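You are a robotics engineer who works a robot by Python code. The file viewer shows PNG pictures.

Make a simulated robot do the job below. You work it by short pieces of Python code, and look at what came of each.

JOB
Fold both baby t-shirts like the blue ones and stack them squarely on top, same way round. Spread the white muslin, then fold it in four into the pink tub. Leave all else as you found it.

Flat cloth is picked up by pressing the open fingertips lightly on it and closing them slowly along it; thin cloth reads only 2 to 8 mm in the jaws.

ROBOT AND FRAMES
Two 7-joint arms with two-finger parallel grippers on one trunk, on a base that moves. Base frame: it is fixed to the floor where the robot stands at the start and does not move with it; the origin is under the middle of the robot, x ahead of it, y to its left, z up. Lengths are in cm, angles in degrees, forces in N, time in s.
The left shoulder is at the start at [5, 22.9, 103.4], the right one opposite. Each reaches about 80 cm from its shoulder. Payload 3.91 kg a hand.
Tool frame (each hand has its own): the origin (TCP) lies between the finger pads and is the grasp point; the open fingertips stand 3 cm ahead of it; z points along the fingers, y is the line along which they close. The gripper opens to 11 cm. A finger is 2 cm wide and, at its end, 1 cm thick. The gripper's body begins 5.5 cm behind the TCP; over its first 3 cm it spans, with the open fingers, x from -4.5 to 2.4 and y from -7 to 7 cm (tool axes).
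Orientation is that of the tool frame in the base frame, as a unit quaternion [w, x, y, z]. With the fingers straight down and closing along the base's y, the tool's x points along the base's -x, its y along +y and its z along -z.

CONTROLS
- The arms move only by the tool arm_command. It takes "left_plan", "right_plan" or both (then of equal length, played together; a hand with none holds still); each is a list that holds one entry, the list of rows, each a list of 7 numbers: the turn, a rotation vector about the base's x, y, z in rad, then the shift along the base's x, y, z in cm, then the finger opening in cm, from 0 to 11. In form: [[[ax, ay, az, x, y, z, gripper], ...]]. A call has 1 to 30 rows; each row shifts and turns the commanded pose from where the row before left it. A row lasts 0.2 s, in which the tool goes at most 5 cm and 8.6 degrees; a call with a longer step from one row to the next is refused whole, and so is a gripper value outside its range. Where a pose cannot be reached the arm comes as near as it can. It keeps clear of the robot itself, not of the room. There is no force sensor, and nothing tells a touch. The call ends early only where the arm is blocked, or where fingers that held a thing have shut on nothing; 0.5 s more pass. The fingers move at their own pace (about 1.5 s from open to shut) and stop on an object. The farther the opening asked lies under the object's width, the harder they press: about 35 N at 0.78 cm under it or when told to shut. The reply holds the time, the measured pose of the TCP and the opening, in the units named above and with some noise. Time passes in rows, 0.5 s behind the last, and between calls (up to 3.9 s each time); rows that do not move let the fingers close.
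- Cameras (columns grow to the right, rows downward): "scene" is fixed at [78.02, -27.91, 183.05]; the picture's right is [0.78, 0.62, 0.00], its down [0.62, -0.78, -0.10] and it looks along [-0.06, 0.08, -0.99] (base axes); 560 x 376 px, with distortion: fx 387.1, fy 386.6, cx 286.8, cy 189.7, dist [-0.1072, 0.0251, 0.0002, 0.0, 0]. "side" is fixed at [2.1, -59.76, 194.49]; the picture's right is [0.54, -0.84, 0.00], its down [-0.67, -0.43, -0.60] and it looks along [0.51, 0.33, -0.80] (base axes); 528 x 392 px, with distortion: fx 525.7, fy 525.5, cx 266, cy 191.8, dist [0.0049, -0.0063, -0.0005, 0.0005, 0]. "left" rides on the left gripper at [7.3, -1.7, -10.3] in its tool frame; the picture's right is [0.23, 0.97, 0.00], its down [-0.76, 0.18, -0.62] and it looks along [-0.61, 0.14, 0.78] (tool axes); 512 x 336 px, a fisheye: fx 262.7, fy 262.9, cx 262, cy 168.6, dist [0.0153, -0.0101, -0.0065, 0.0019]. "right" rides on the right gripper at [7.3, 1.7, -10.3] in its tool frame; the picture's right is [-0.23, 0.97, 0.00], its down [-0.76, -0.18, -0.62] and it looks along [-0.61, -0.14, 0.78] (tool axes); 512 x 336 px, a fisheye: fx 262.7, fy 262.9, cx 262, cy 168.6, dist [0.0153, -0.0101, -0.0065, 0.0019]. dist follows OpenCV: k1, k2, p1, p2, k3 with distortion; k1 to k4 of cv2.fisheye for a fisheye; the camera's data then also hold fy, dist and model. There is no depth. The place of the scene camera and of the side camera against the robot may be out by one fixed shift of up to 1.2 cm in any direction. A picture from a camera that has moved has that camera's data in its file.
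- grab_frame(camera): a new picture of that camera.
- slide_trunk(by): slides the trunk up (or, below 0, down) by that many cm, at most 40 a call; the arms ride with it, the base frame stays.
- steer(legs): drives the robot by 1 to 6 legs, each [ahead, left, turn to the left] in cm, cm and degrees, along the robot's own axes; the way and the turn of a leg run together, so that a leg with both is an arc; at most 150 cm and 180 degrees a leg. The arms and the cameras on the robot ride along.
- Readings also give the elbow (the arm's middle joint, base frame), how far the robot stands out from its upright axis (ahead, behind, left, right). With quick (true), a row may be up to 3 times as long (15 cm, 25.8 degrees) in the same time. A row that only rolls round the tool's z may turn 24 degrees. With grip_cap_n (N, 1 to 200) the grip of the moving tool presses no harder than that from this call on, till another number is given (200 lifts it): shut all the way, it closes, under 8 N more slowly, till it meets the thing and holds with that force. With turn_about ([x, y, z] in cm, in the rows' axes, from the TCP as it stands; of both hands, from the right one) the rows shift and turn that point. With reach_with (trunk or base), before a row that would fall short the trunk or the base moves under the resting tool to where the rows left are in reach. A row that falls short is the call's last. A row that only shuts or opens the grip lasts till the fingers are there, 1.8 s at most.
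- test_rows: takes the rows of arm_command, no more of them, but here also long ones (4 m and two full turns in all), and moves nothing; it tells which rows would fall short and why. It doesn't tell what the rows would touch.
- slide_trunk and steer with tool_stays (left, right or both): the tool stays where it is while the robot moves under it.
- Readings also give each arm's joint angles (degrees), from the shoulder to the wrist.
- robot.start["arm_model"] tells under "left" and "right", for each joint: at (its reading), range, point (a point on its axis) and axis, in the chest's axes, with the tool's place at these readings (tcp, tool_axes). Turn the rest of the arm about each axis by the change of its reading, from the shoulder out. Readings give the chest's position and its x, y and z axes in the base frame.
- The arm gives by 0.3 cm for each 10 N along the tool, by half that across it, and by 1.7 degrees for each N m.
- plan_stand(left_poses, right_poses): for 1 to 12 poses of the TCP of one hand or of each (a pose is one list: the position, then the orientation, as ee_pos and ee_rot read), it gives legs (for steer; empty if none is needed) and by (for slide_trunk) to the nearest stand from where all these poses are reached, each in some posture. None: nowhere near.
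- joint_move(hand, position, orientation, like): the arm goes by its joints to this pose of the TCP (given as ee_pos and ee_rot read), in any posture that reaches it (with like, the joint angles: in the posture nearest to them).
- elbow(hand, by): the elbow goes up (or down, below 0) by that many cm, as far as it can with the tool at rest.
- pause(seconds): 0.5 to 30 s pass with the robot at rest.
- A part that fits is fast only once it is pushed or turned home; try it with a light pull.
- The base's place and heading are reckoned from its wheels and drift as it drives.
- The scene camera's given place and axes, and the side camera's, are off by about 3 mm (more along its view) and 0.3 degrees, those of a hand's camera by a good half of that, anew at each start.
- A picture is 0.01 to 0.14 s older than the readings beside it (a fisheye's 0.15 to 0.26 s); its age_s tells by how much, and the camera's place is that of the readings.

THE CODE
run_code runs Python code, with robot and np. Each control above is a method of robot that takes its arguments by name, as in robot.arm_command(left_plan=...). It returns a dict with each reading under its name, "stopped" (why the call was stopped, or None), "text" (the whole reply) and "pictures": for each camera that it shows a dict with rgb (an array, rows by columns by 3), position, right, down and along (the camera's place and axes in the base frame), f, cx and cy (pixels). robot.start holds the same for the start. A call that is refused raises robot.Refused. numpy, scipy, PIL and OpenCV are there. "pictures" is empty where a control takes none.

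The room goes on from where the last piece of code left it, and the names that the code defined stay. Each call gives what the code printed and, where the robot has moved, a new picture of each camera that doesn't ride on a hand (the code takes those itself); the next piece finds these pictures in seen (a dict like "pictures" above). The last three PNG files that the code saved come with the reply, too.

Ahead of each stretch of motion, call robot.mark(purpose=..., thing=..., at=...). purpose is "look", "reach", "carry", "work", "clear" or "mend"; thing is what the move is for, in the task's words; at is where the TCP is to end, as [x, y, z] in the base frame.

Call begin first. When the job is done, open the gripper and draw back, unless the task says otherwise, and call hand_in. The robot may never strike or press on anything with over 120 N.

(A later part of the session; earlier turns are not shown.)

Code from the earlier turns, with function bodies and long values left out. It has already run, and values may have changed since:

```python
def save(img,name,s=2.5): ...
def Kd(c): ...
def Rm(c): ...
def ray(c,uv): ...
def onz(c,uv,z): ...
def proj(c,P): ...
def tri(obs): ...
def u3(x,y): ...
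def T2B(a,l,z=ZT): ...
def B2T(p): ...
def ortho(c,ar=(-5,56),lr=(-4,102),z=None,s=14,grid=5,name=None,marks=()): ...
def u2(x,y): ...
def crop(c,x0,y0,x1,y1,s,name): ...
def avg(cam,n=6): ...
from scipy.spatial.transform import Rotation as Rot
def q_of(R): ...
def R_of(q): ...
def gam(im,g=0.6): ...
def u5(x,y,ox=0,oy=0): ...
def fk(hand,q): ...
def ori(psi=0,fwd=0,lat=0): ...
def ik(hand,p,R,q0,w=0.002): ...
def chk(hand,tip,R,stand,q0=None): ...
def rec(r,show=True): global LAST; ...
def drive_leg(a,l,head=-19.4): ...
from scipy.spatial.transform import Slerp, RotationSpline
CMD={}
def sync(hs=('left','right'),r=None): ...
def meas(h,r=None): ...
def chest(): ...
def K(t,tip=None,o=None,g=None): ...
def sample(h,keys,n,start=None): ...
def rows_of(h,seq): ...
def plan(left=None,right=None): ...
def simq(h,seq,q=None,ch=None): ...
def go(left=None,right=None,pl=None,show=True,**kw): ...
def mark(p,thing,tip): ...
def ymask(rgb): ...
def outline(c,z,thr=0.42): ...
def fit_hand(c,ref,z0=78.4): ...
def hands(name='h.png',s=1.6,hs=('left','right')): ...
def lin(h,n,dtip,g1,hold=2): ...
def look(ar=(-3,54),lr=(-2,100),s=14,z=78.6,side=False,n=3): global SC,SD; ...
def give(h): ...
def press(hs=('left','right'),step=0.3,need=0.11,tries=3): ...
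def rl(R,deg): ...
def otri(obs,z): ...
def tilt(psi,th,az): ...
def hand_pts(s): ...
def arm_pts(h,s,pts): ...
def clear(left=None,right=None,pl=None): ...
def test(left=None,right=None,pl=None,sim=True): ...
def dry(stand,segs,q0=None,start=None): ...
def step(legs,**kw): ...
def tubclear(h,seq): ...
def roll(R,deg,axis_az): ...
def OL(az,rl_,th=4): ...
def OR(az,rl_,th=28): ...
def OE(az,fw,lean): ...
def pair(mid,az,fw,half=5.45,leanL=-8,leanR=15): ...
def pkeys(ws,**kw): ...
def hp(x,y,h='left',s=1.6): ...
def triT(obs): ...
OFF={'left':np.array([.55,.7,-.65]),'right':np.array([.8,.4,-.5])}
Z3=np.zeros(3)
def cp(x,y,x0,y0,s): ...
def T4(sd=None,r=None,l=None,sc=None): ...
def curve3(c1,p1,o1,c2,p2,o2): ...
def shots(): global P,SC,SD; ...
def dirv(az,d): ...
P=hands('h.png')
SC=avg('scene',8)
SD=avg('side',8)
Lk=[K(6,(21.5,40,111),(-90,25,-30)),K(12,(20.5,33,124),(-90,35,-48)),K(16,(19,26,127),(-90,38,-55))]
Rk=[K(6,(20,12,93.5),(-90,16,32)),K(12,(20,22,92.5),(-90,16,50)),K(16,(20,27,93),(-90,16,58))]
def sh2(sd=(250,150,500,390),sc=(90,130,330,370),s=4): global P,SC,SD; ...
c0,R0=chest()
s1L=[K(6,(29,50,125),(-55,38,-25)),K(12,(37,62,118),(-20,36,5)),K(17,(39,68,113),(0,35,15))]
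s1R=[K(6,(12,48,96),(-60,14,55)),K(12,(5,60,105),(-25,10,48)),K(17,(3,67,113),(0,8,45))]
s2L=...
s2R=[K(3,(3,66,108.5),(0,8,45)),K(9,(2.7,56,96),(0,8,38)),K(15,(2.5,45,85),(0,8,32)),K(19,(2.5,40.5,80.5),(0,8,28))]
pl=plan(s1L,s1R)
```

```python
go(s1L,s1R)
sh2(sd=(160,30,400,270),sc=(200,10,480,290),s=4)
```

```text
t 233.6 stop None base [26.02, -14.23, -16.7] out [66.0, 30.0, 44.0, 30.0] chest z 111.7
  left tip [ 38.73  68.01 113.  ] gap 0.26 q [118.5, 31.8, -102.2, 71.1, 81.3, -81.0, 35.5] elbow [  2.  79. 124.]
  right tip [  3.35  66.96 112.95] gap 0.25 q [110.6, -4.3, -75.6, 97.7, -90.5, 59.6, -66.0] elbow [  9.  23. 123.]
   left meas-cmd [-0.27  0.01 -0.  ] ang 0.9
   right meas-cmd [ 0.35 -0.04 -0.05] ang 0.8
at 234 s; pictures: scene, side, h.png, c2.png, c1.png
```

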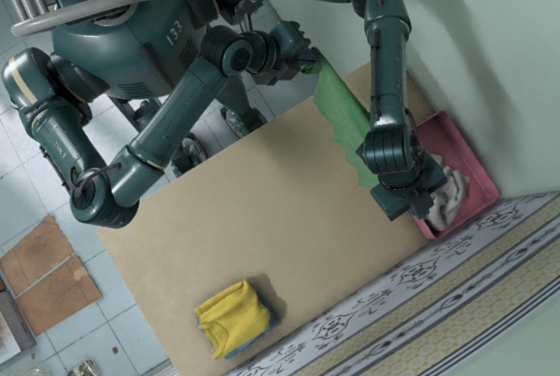

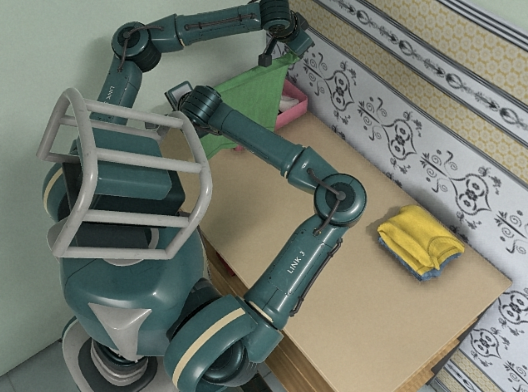

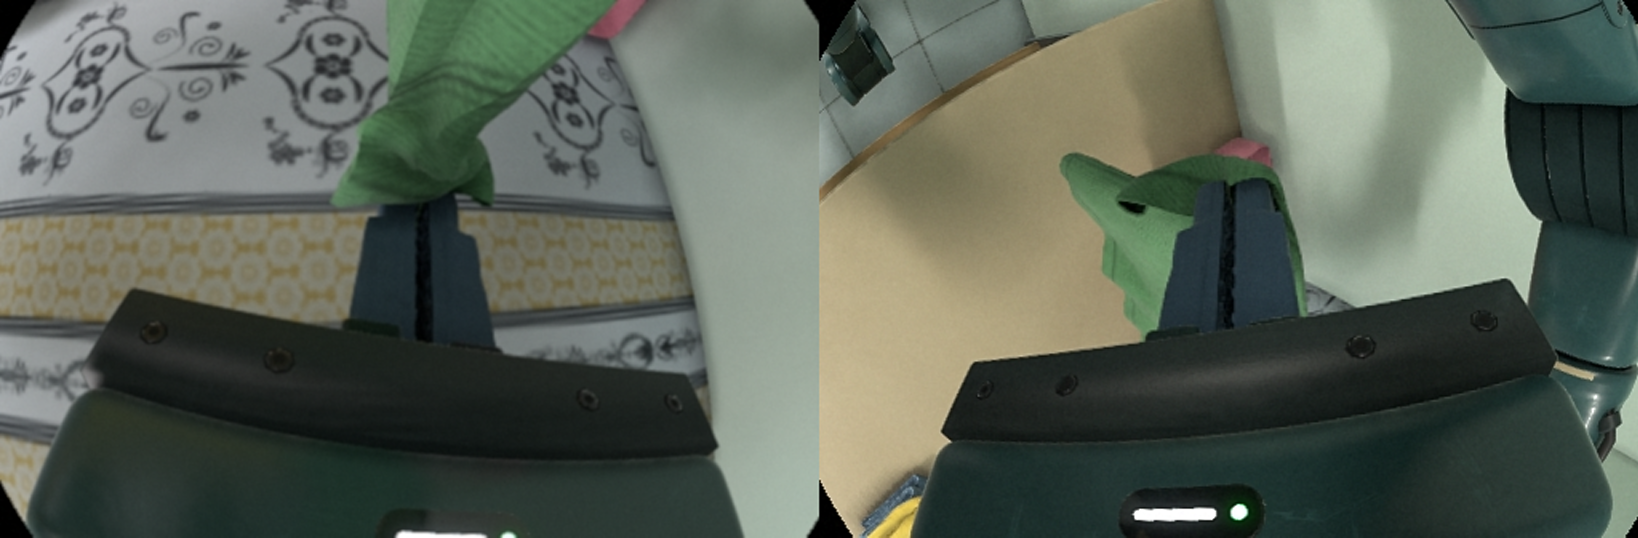

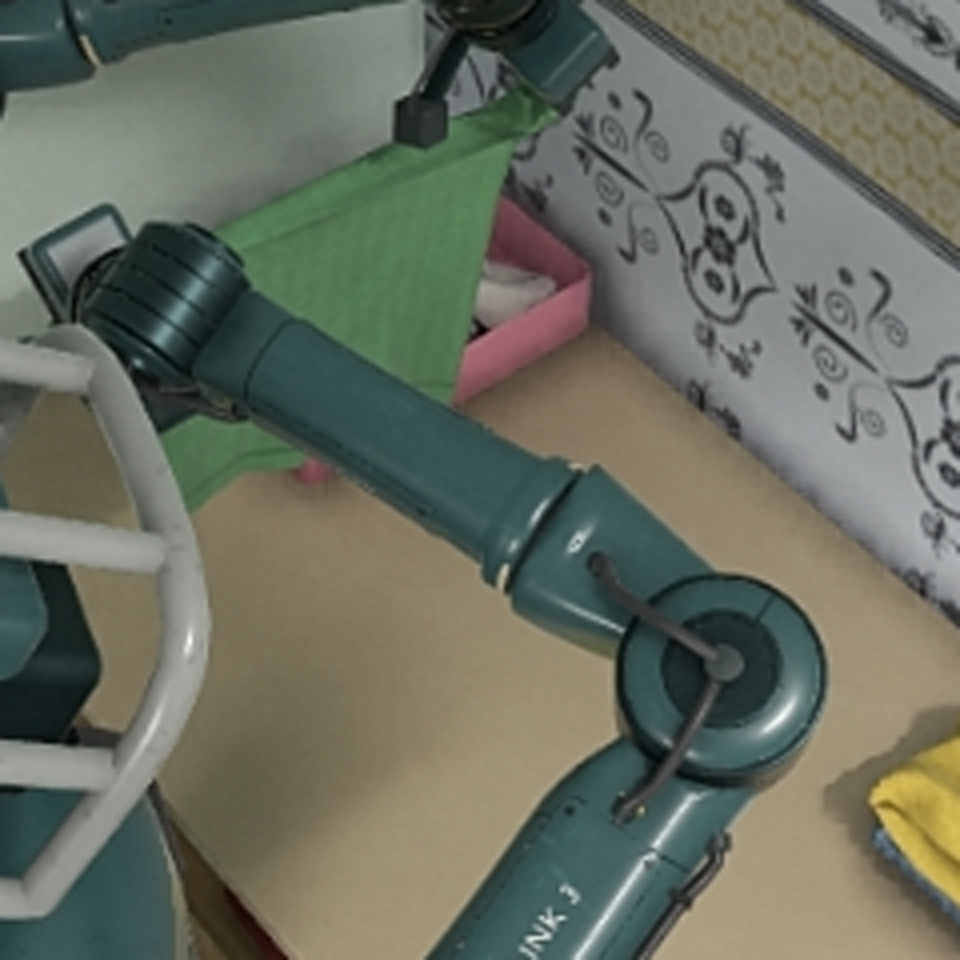

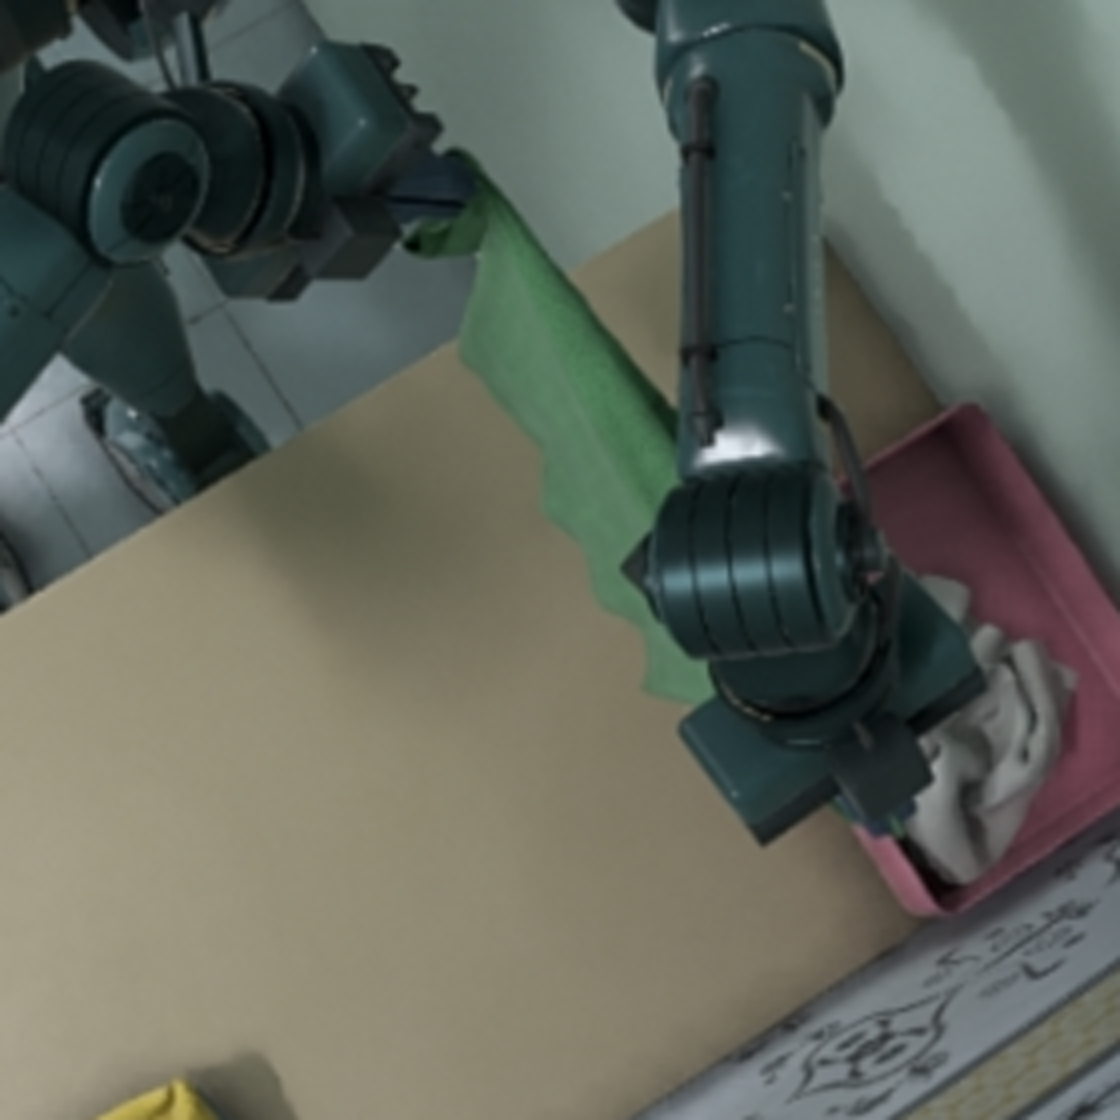

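```python
print(triT([(SD,cp(455,405,160,30,4),Z3),(SC,cp(645,692,200,10,4),Z3)]))
print(triT([(SD,cp(185,515,160,30,4),Z3),(SC,cp(460,355,200,10,4),Z3),(P['right'],hp(1065,160,'right'),OFF['right'])]))
print(triT([(SC,cp(460,355,200,10,4),Z3),(P['right'],hp(1065,160,'right'),OFF['right'])]))
SD=avg('side',8); save(gam(crop(SD,190,40,320,170,8,'c2.png')),'c2.png',1)
SC=avg('scene',6); save(gam(crop(SC,290,35,400,200,6,'c1.png')),'c1.png',1)
```

```text
(array([27.9, 65. , 93.2]), [0.33, 0.33])
(array([ 6. , 66. , 96.2]), [1.46, 0.6, 0.92])
(array([ 5.3, 66.4, 95.7]), [0.0, 0.0])
at 235 s; pictures: c2.png, c1.png
```

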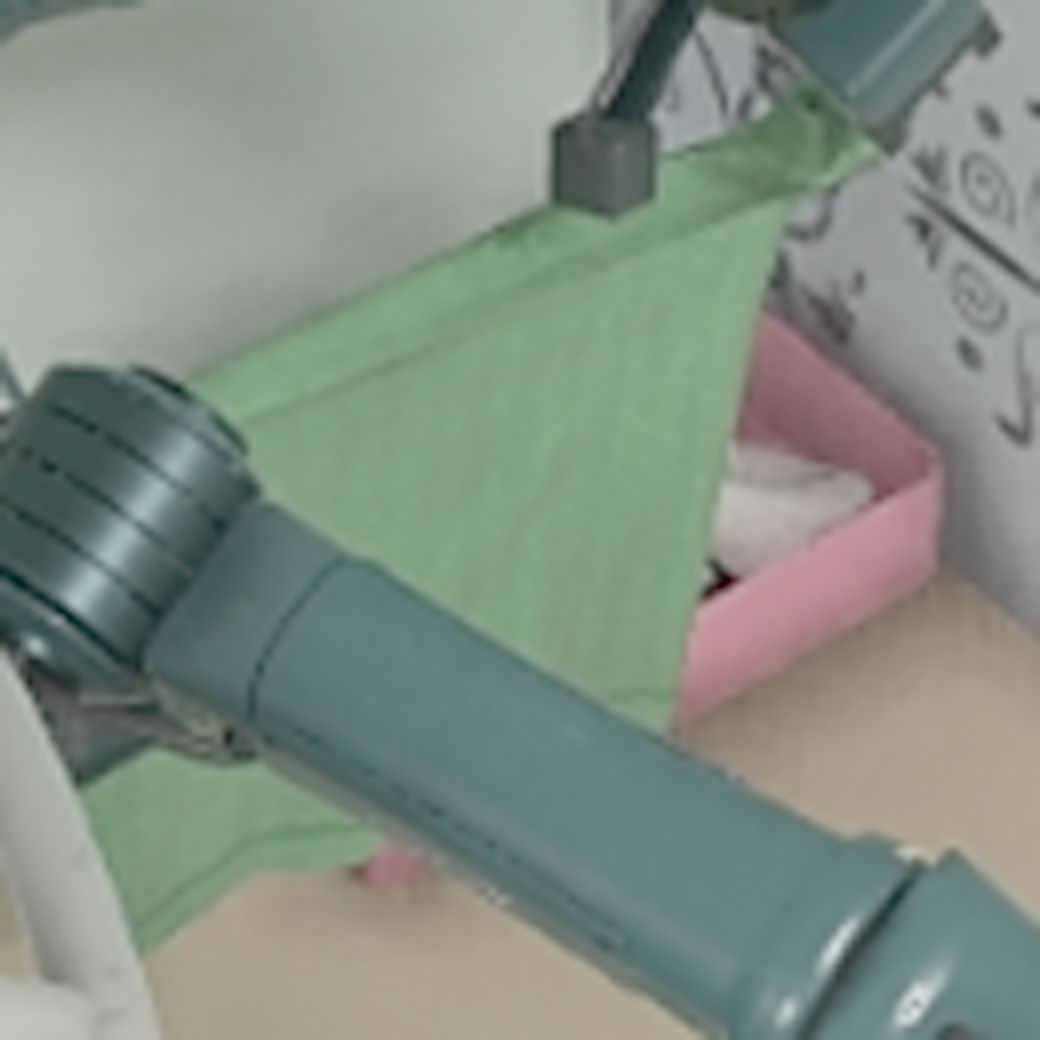

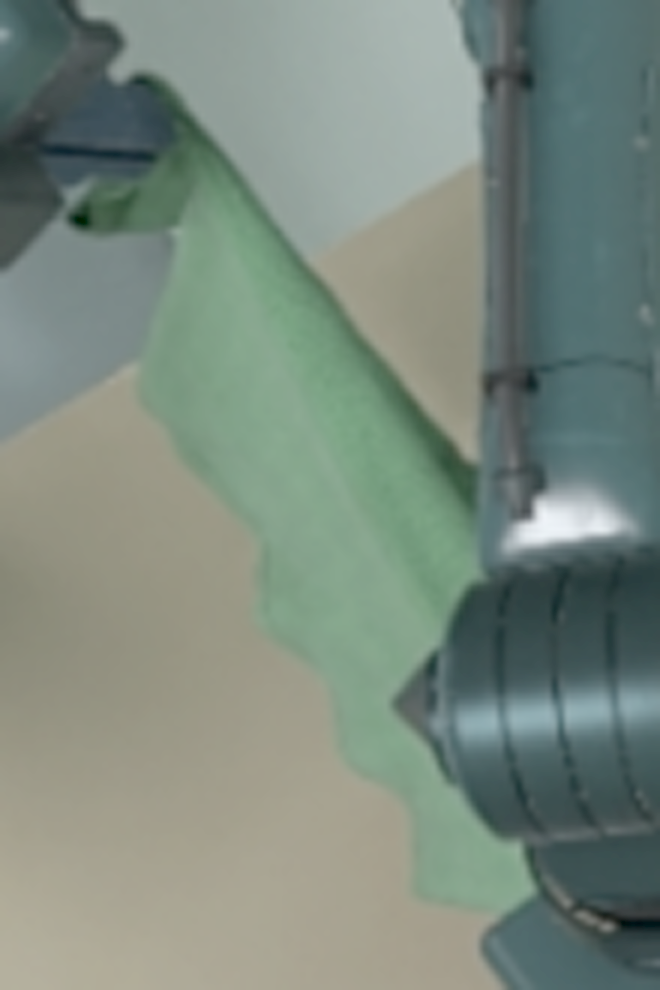

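```python
mark('work','green t-shirt',(36.5,66,111))
Lk=[K(6,(36.5,66.5,111),(0,35,48))]; Rk=[K(6,(5.5,66,111),(0,8,68))]
test(Lk,Rk); go(Lk,Rk)
sh2(sd=(160,30,400,270),sc=(200,10,480,290),s=4)
```

```text
left rows 6 max step 0.86 max turn 5.3
  ik err 0.0 end q [ 119.   17. -115.   72.   70.  -97.   44.] elbow l range 72 78 end elbow [  5.  72. 126.]
right rows 6 max step 0.84 max turn 3.9
  ik err 0.0 end q [  93.    7.  -78.  111. -115.   38.  -58.] elbow l range 17 22 end elbow [ 11.  17. 114.]
every row is in reach
clear: arms 3.4 (row 5), left wall 14.1, back wall 12.4, lowest body z 107.0
t 237.0 stop None base [26.02, -14.23, -16.7] out [64.0, 30.0, 37.0, 31.0] chest z 111.64
  left tip [ 36.48  66.48 111.02] gap 0.25 q [119.3, 16.5, -115.0, 71.7, 69.9, -97.3, 43.9] elbow [  5.  72. 126.]
  right tip [  5.55  66.02 110.91] gap 0.25 q [93.7, 7.5, -78.9, 111.3, -114.9, 37.4, -58.1] elbow [ 11.  17. 114.]
   left meas-cmd [-0.02 -0.02  0.02] ang 0.3
   right meas-cmd [ 0.05  0.02 -0.09] ang 0.2
at 237 s; pictures: scene, side, h.png, c2.png, c1.png
```

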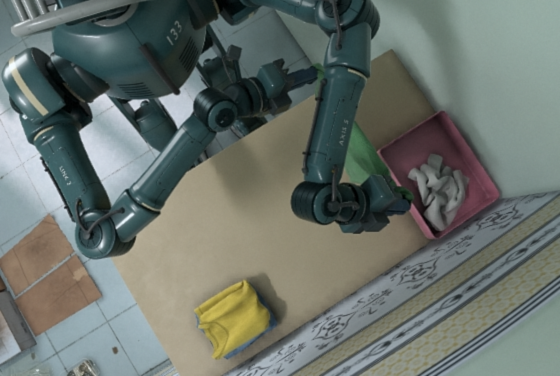

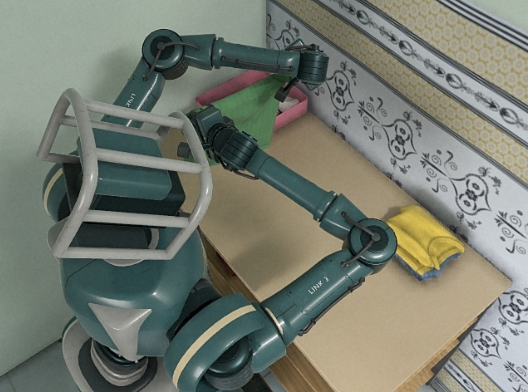

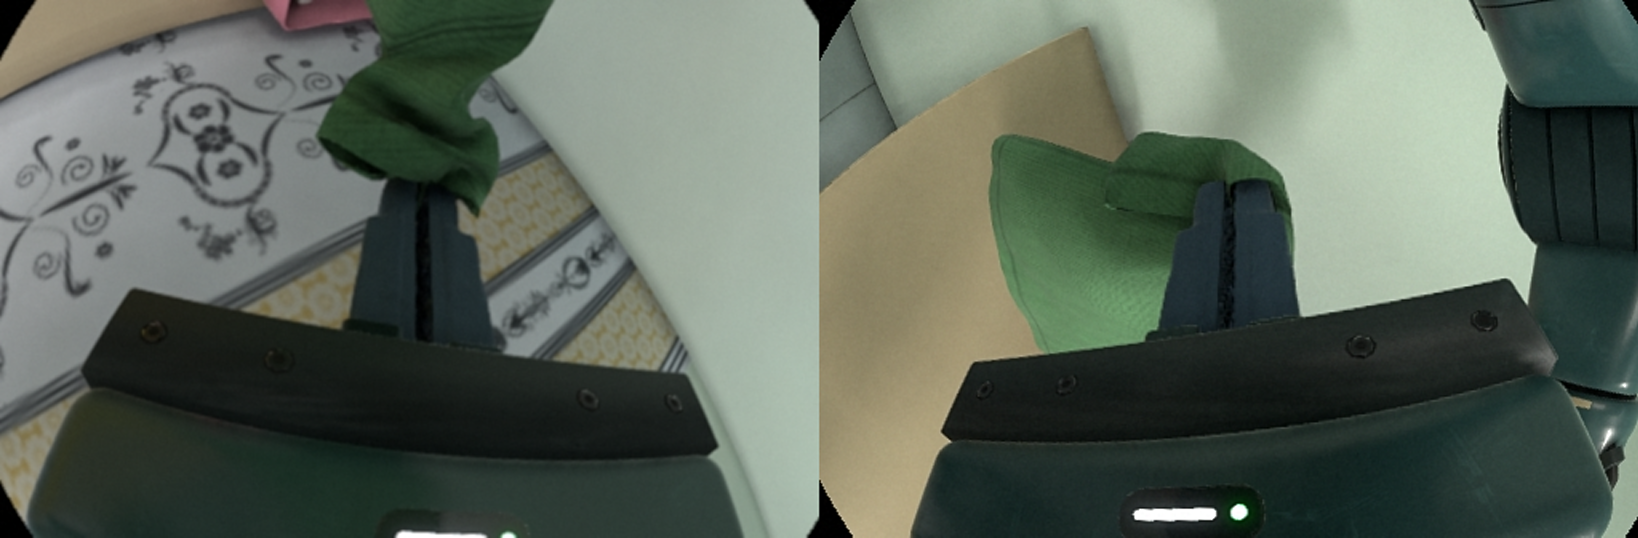

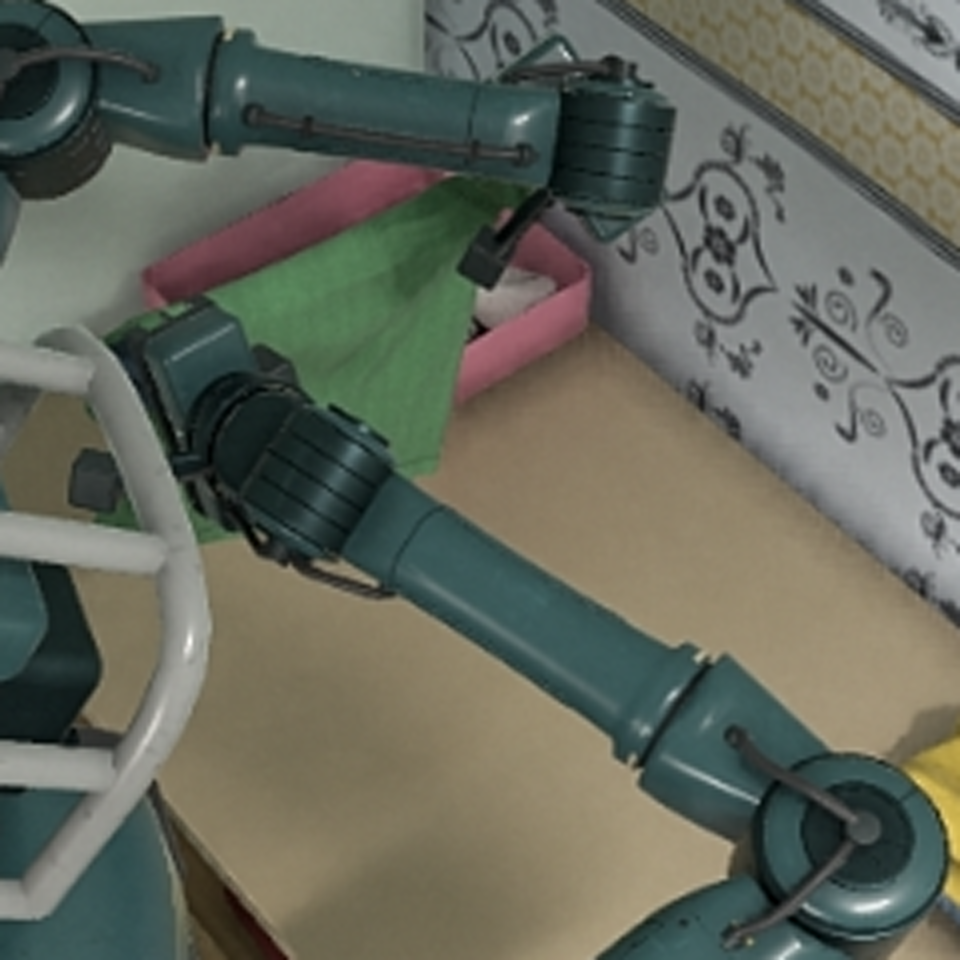

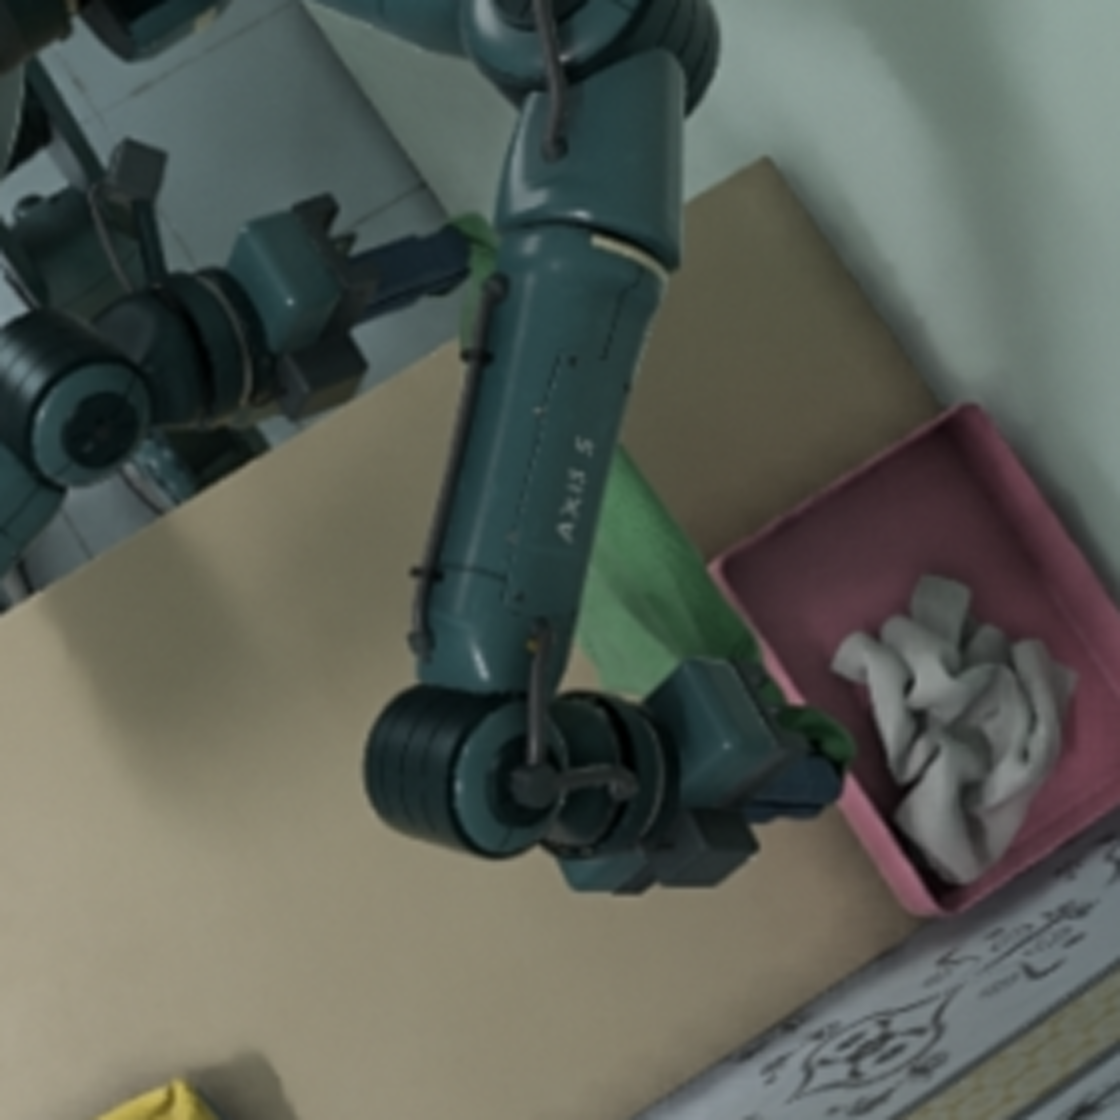

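```python
print(triT([(SD,cp(438,470,160,30,4),Z3),(SC,cp(602,690,200,10,4),Z3)]))
print(triT([(SC,cp(462,345,200,10,4),Z3),(P['right'],hp(997,140,'right'),OFF['right'])]))
print(triT([(SD,cp(100,520,160,30,4),Z3),(P['right'],hp(997,140,'right'),OFF['right'])]))
```

```text
(array([26.2, 64.1, 88.6]), [0.01, 0.01])
(array([ 3.5, 68.4, 93. ]), [1.05, 1.05])
(array([  1. ,  64.3, 101.3]), [0.08, 0.08])
at 237 s; pictures: none, as the robot has not moved
```

```python
Lk=[K(5,(39.5,70,102),(0,35,40)),K(7,(39.8,68.5,98.5),(0,34,36)),K(12,(40,57,88.5),(0,31,22)),K(17,(40.2,46,80.8),(0,27,10))]
Rk=[K(5,(7.8,69.5,102),(0,8,58)),K(7,(7.6,68,98.5),(0,8,54)),K(12,(7.2,57,88.5),(0,8,40)),K(17,(6.8,46,80.8),(0,8,26))]
test(Lk,Rk); print(tubclear('left',plan(Lk,Rk)['left']))
```

```text
left rows 17 max step 3.25 max turn 2.5
  ik err 0.0 end q [  85.   -1. -108.   49.   70.  -64.   58.] elbow l range 62 75 end elbow [  9.  62. 109.]
right rows 17 max step 3.13 max turn 2.8
  ik err 0.0 end q [  88.   23. -112.  124. -123.   51.  -65.] elbow l range 9 21 end elbow [ 10.   9. 110.]
every row is in reach
clear: arms 3.2 (row 1), left wall 16.7, back wall 10.8, lowest body z 85.6
12.6
at 238 s; pictures: scene, side
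```

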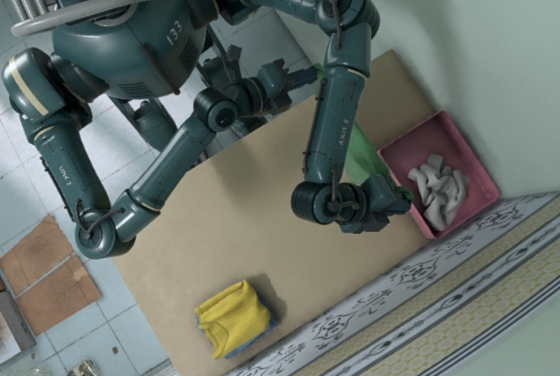

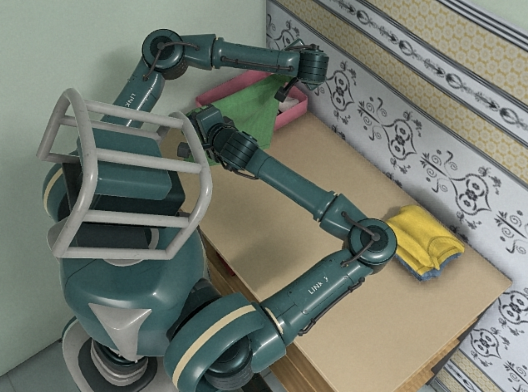

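```python
mark('carry','green t-shirt',(40.2,46,80.8))
go(Lk,Rk)
look(ar=(-3,50),lr=(22,80),s=18,z=79,side=True); P=hands('h.png')
```

```text
t 241.5 stop None base [26.02, -14.23, -16.7] out [67.0, 30.0, 30.0, 39.0] chest z 111.7
  left tip [40.13 45.95 80.78] gap 0.25 q [85.1, -1.3, -107.9, 48.7, 69.4, -64.5, 57.6] elbow [  9.  62. 108.]
  right tip [ 6.8  46.04 80.72] gap 0.25 q [88.0, 22.7, -111.9, 123.6, -122.6, 50.6, -64.9] elbow [ 10.   9. 110.]
   left meas-cmd [-0.07 -0.05 -0.02] ang 0.3
   right meas-cmd [ 0.    0.04 -0.08] ang 0.3
at 242 s; pictures: scene, side, o1.png, o2.png, h.png
```

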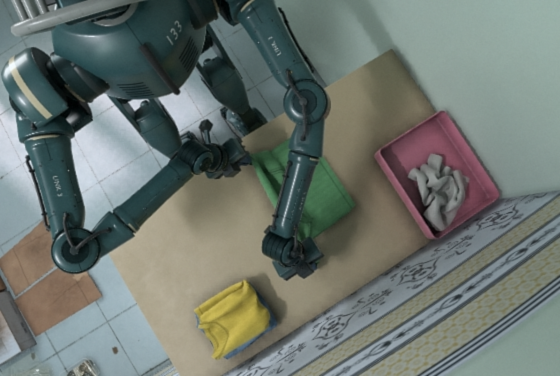

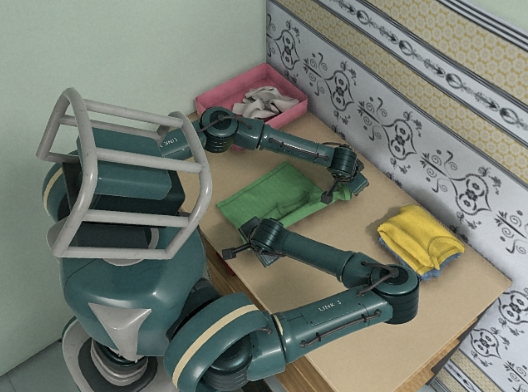

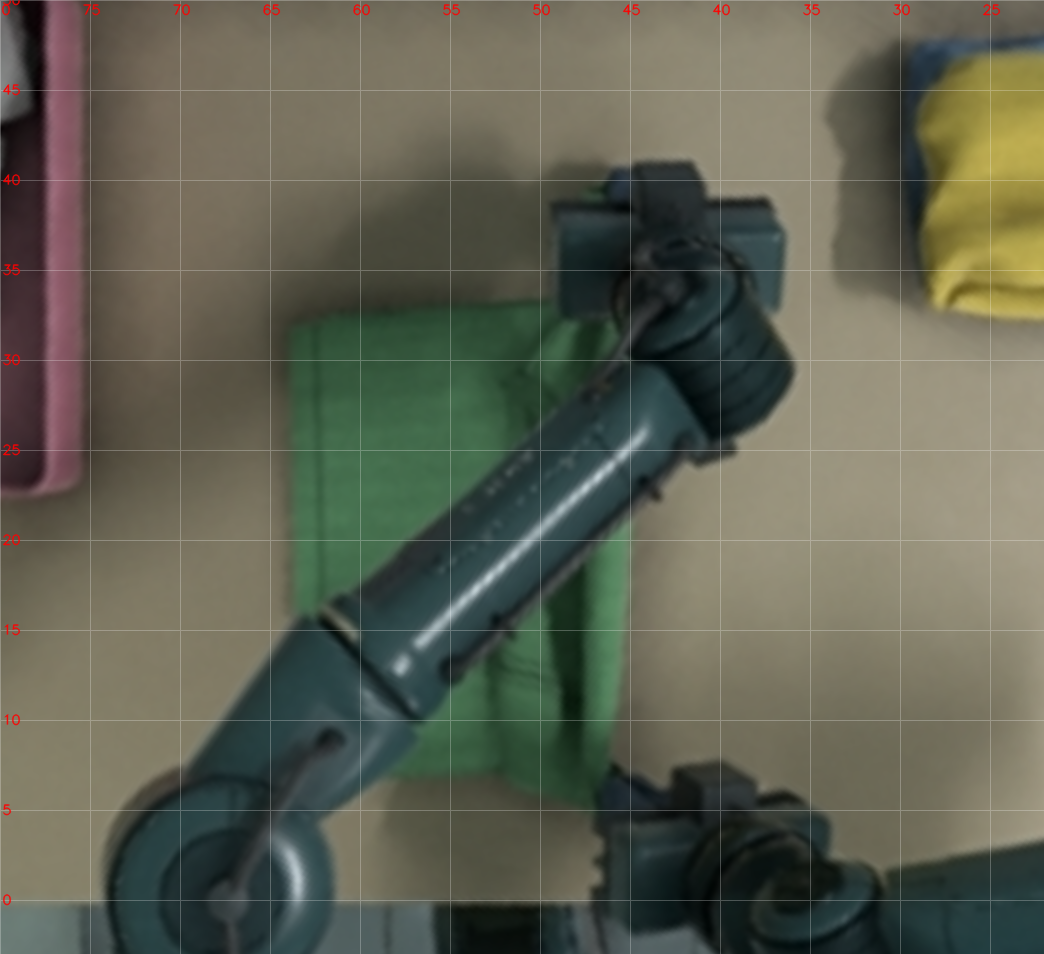

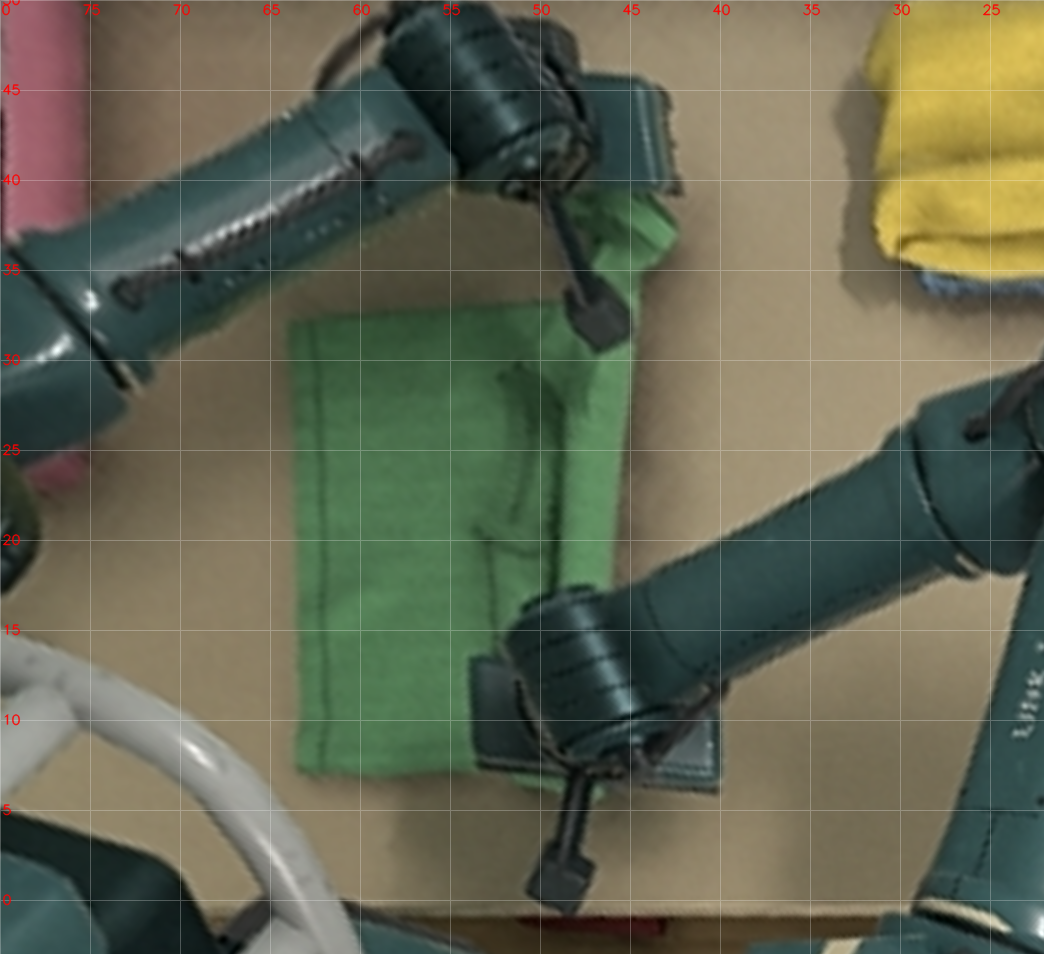

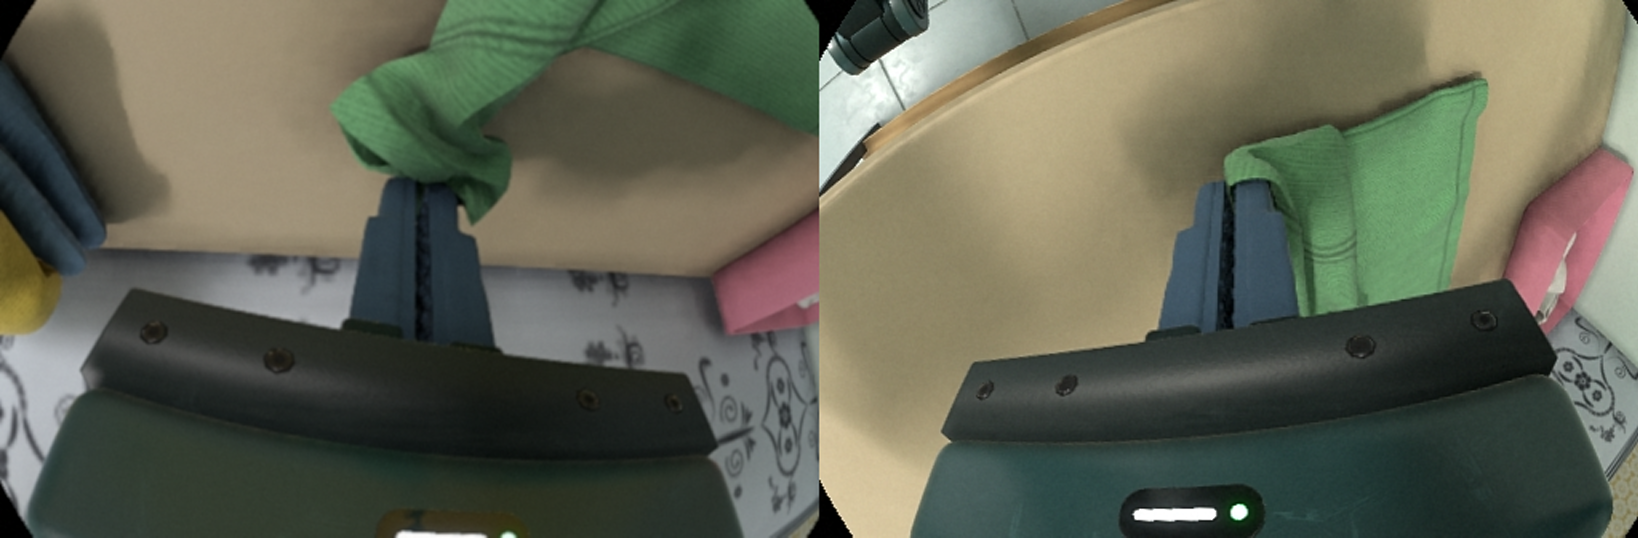

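```python
RLp=roll(tilt(-90,4,180),5,0); RRp=roll(tilt(-90,4,0),20,0)
print(RLp[:,2],RRp[:,2])
L0k=[K(3,None,None,3.0),K(6,(40.2,45.5,85.5),(-15,24,10),3.0)]
R0k=[K(3,None,None,3.0),K(6,(6.3,45.5,85.5),(-15,8,26),3.0)]
Lk=L0k+[K(16,(31.6,62.0,82.5),RLp,2.9)]
Rk=R0k+[K(16,(9.1,60.5,82.5),RRp,2.9)]
test(Lk,Rk)
```

```text
[-0.06975647  0.08694344 -0.99376802] [ 0.06975647  0.341187   -0.93740358]
left rows 16 max step 3.26 max turn 8.0
  ik err 0.0 end q [  88.   22. -101.   58.   93.  -85.  -57.] elbow l range 62 74 end elbow [  7.  74. 110.]
right rows 16 max step 2.87 max turn 7.6
  ik err 0.0 end q [  78.   -4.  -94.   91. -109.   68.   11.] elbow l range 7 23 end elbow [ 10.  23. 105.]
every row is in reach
clear: arms 6.6 (row 15), left wall 17.7, back wall 8.1, lowest body z 85.6
at 242 s; pictures: scene, side
```

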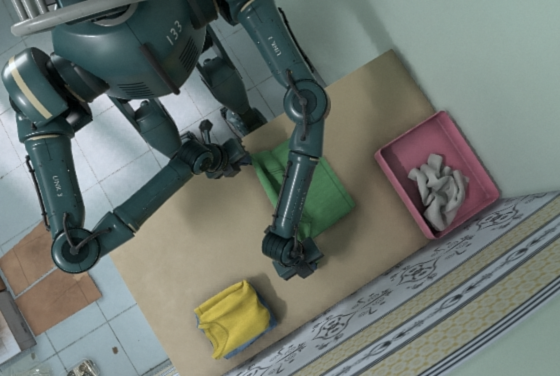

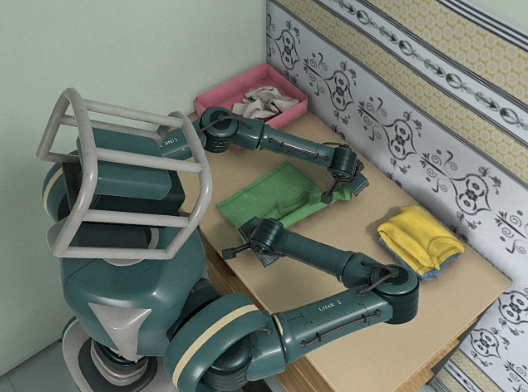

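```python
mark('clear','green t-shirt',(40.2,45.5,85.5))
go(L0k,R0k)
look(ar=(-3,50),lr=(22,80),s=18,z=79,side=True); P=hands('h.png')
```

```text
t 248.5 stop None base [26.02, -14.23, -16.7] out [67.0, 30.0, 30.0, 40.0] chest z 111.84
  left tip [40.19 45.4  85.44] gap 3.01 q [89.1, -2.3, -104.9, 46.7, 74.6, -70.1, 37.6] elbow [  9.  61. 111.]
  right tip [ 6.34 45.49 85.51] gap 3.05 q [91.2, 25.4, -105.5, 127.9, -115.2, 55.5, -52.0] elbow [ 10.   7. 112.]
   left meas-cmd [-0.01 -0.1  -0.06] ang 0.3
   right meas-cmd [ 0.04 -0.01  0.01] ang 0.4
at 249 s; pictures: scene, side, o1.png, o2.png, h.png
```

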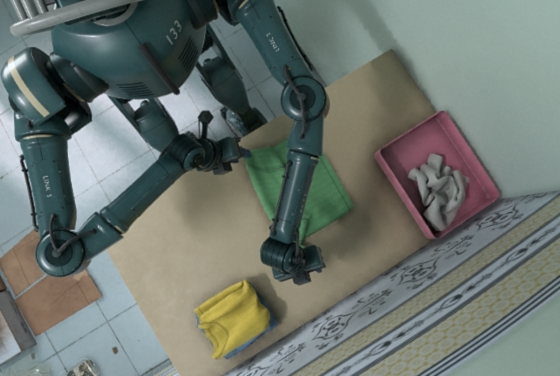

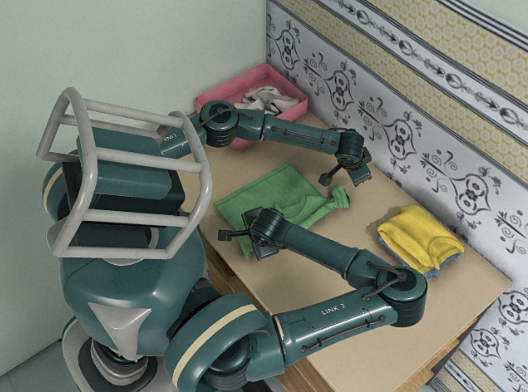

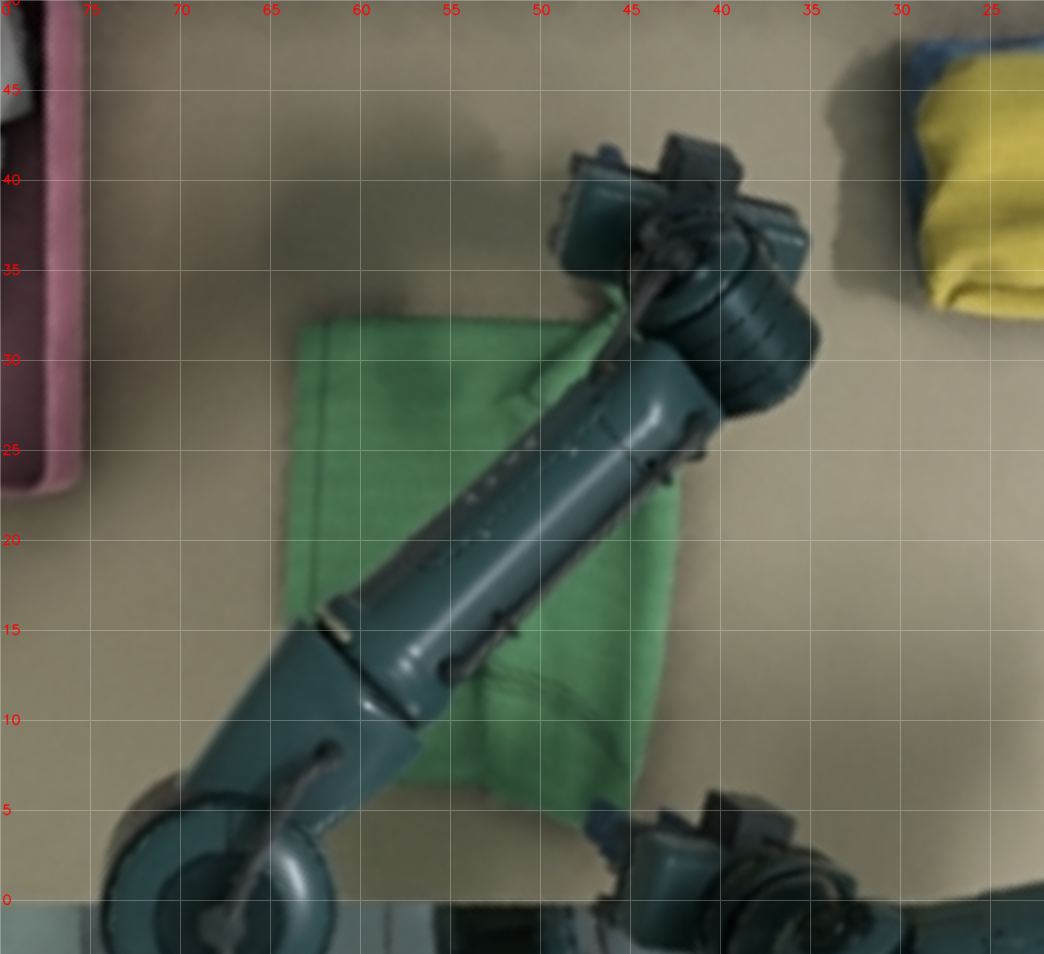

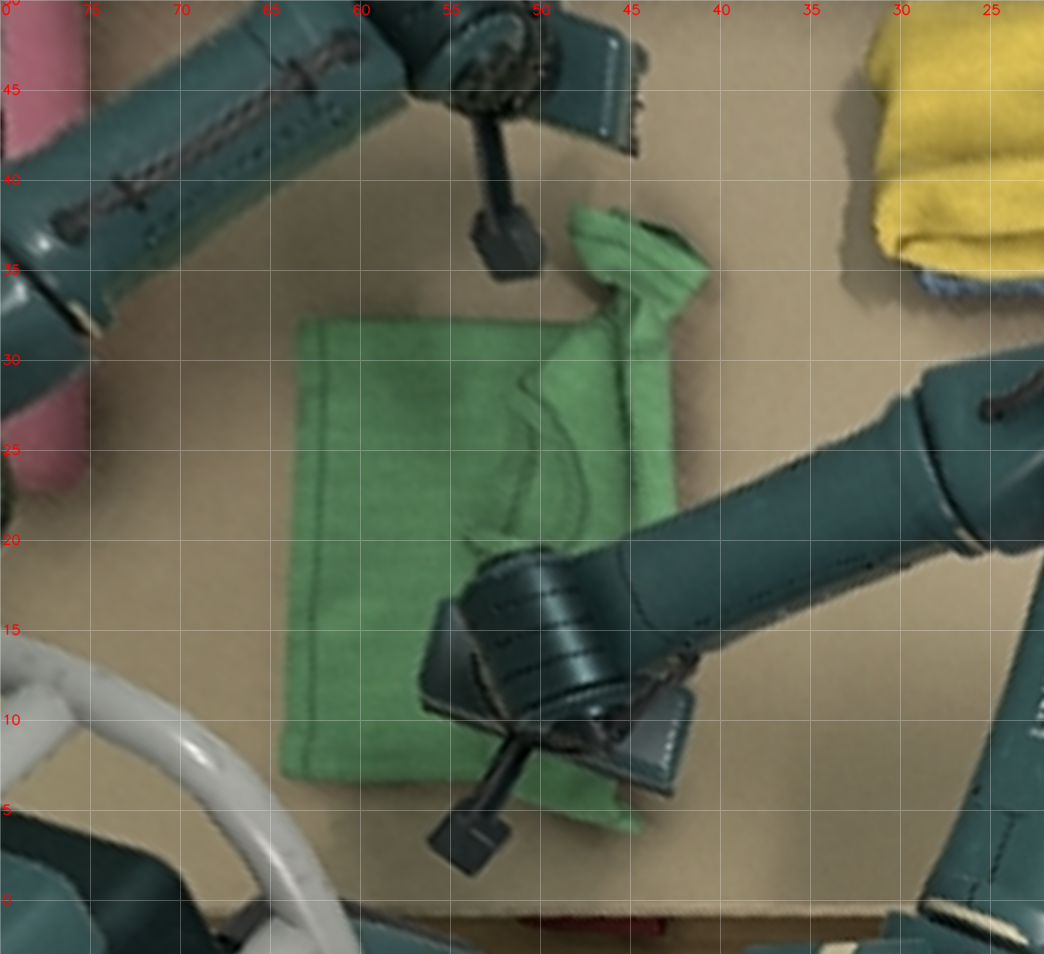

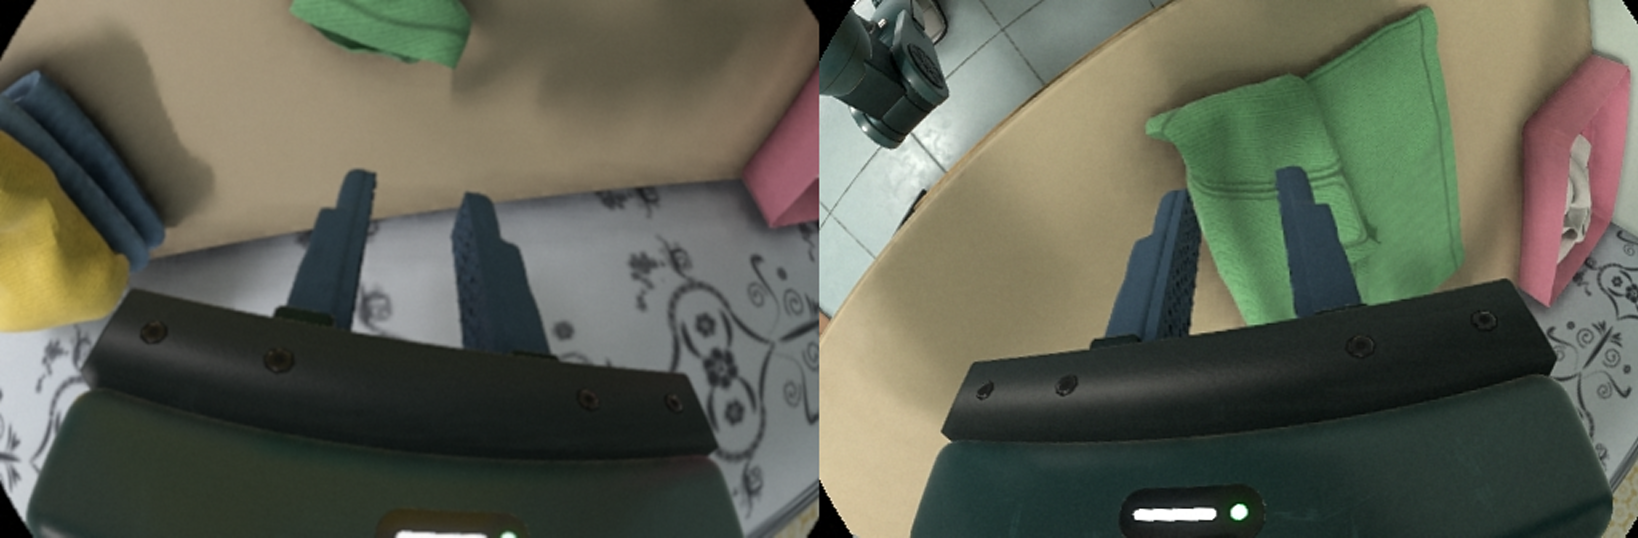

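```python
RRp=roll(tilt(-90,4,0),22,0)
Lk=[K(4,(37.5,50,85.8),Slerp([0,1],Rot.from_matrix([CMD['left']['R'],RLp]))(.4).as_matrix()),K(10,(31.7,62.0,81.5),RLp,2.9)]
Rk=[K(4,(7.3,50,85.8),Slerp([0,1],Rot.from_matrix([CMD['right']['R'],RRp]))(.4).as_matrix()),K(10,(8.7,61.8,81.5),RRp,2.9)]
test(Lk,Rk)
mark('reach','green t-shirt',(31.7,62.1,77.8))
go(Lk,Rk)
PR=avg('right',3); PL=avg('left',3)
a=ortho(PR,(0,20),(48,70),z=78.2,s=34,grid=2); b=ortho(PL,(22,42),(48,70),z=78.1,s=34,grid=2)
save(np.hstack([b,a]),'o1.png',1); save(np.hstack([PL['rgb'],PR['rgb']]),'h.png',1.6)
```

```text
left rows 10 max step 2.82 max turn 8.0
  ik err 0.0 end q [  87.   21. -102.   56.   92.  -84.  -57.] elbow l range 63 74 end elbow [  7.  74. 110.]
right rows 10 max step 2.67 max turn 7.6
  ik err 0.0 end q [  76.   -5.  -95.   90. -112.   65.   12.] elbow l range 8 24 end elbow [ 10.  24. 104.]
every row is in reach
clear: arms 6.6 (row 9), left wall 18.0, back wall 9.2, lowest body z 87.7
t 251.2 stop None base [26.02, -14.24, -16.7] out [65.0, 30.0, 39.0, 30.0] chest z 111.67
  left tip [31.69 61.95 81.47] gap 3.01 q [86.9, 21.5, -102.0, 57.0, 92.7, -83.3, -56.9] elbow [  7.  74. 110.]
  right tip [ 8.72 61.79 81.49] gap 3.05 q [76.7, -5.6, -95.5, 89.8, -111.2, 65.2, 12.2] elbow [ 10.  24. 104.]
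   left meas-cmd [-0.01 -0.05 -0.03] ang 0.4
   right meas-cmd [ 0.02 -0.01 -0.01] ang 0.3
at 251 s; pictures: scene, side, o1.png, h.png
```

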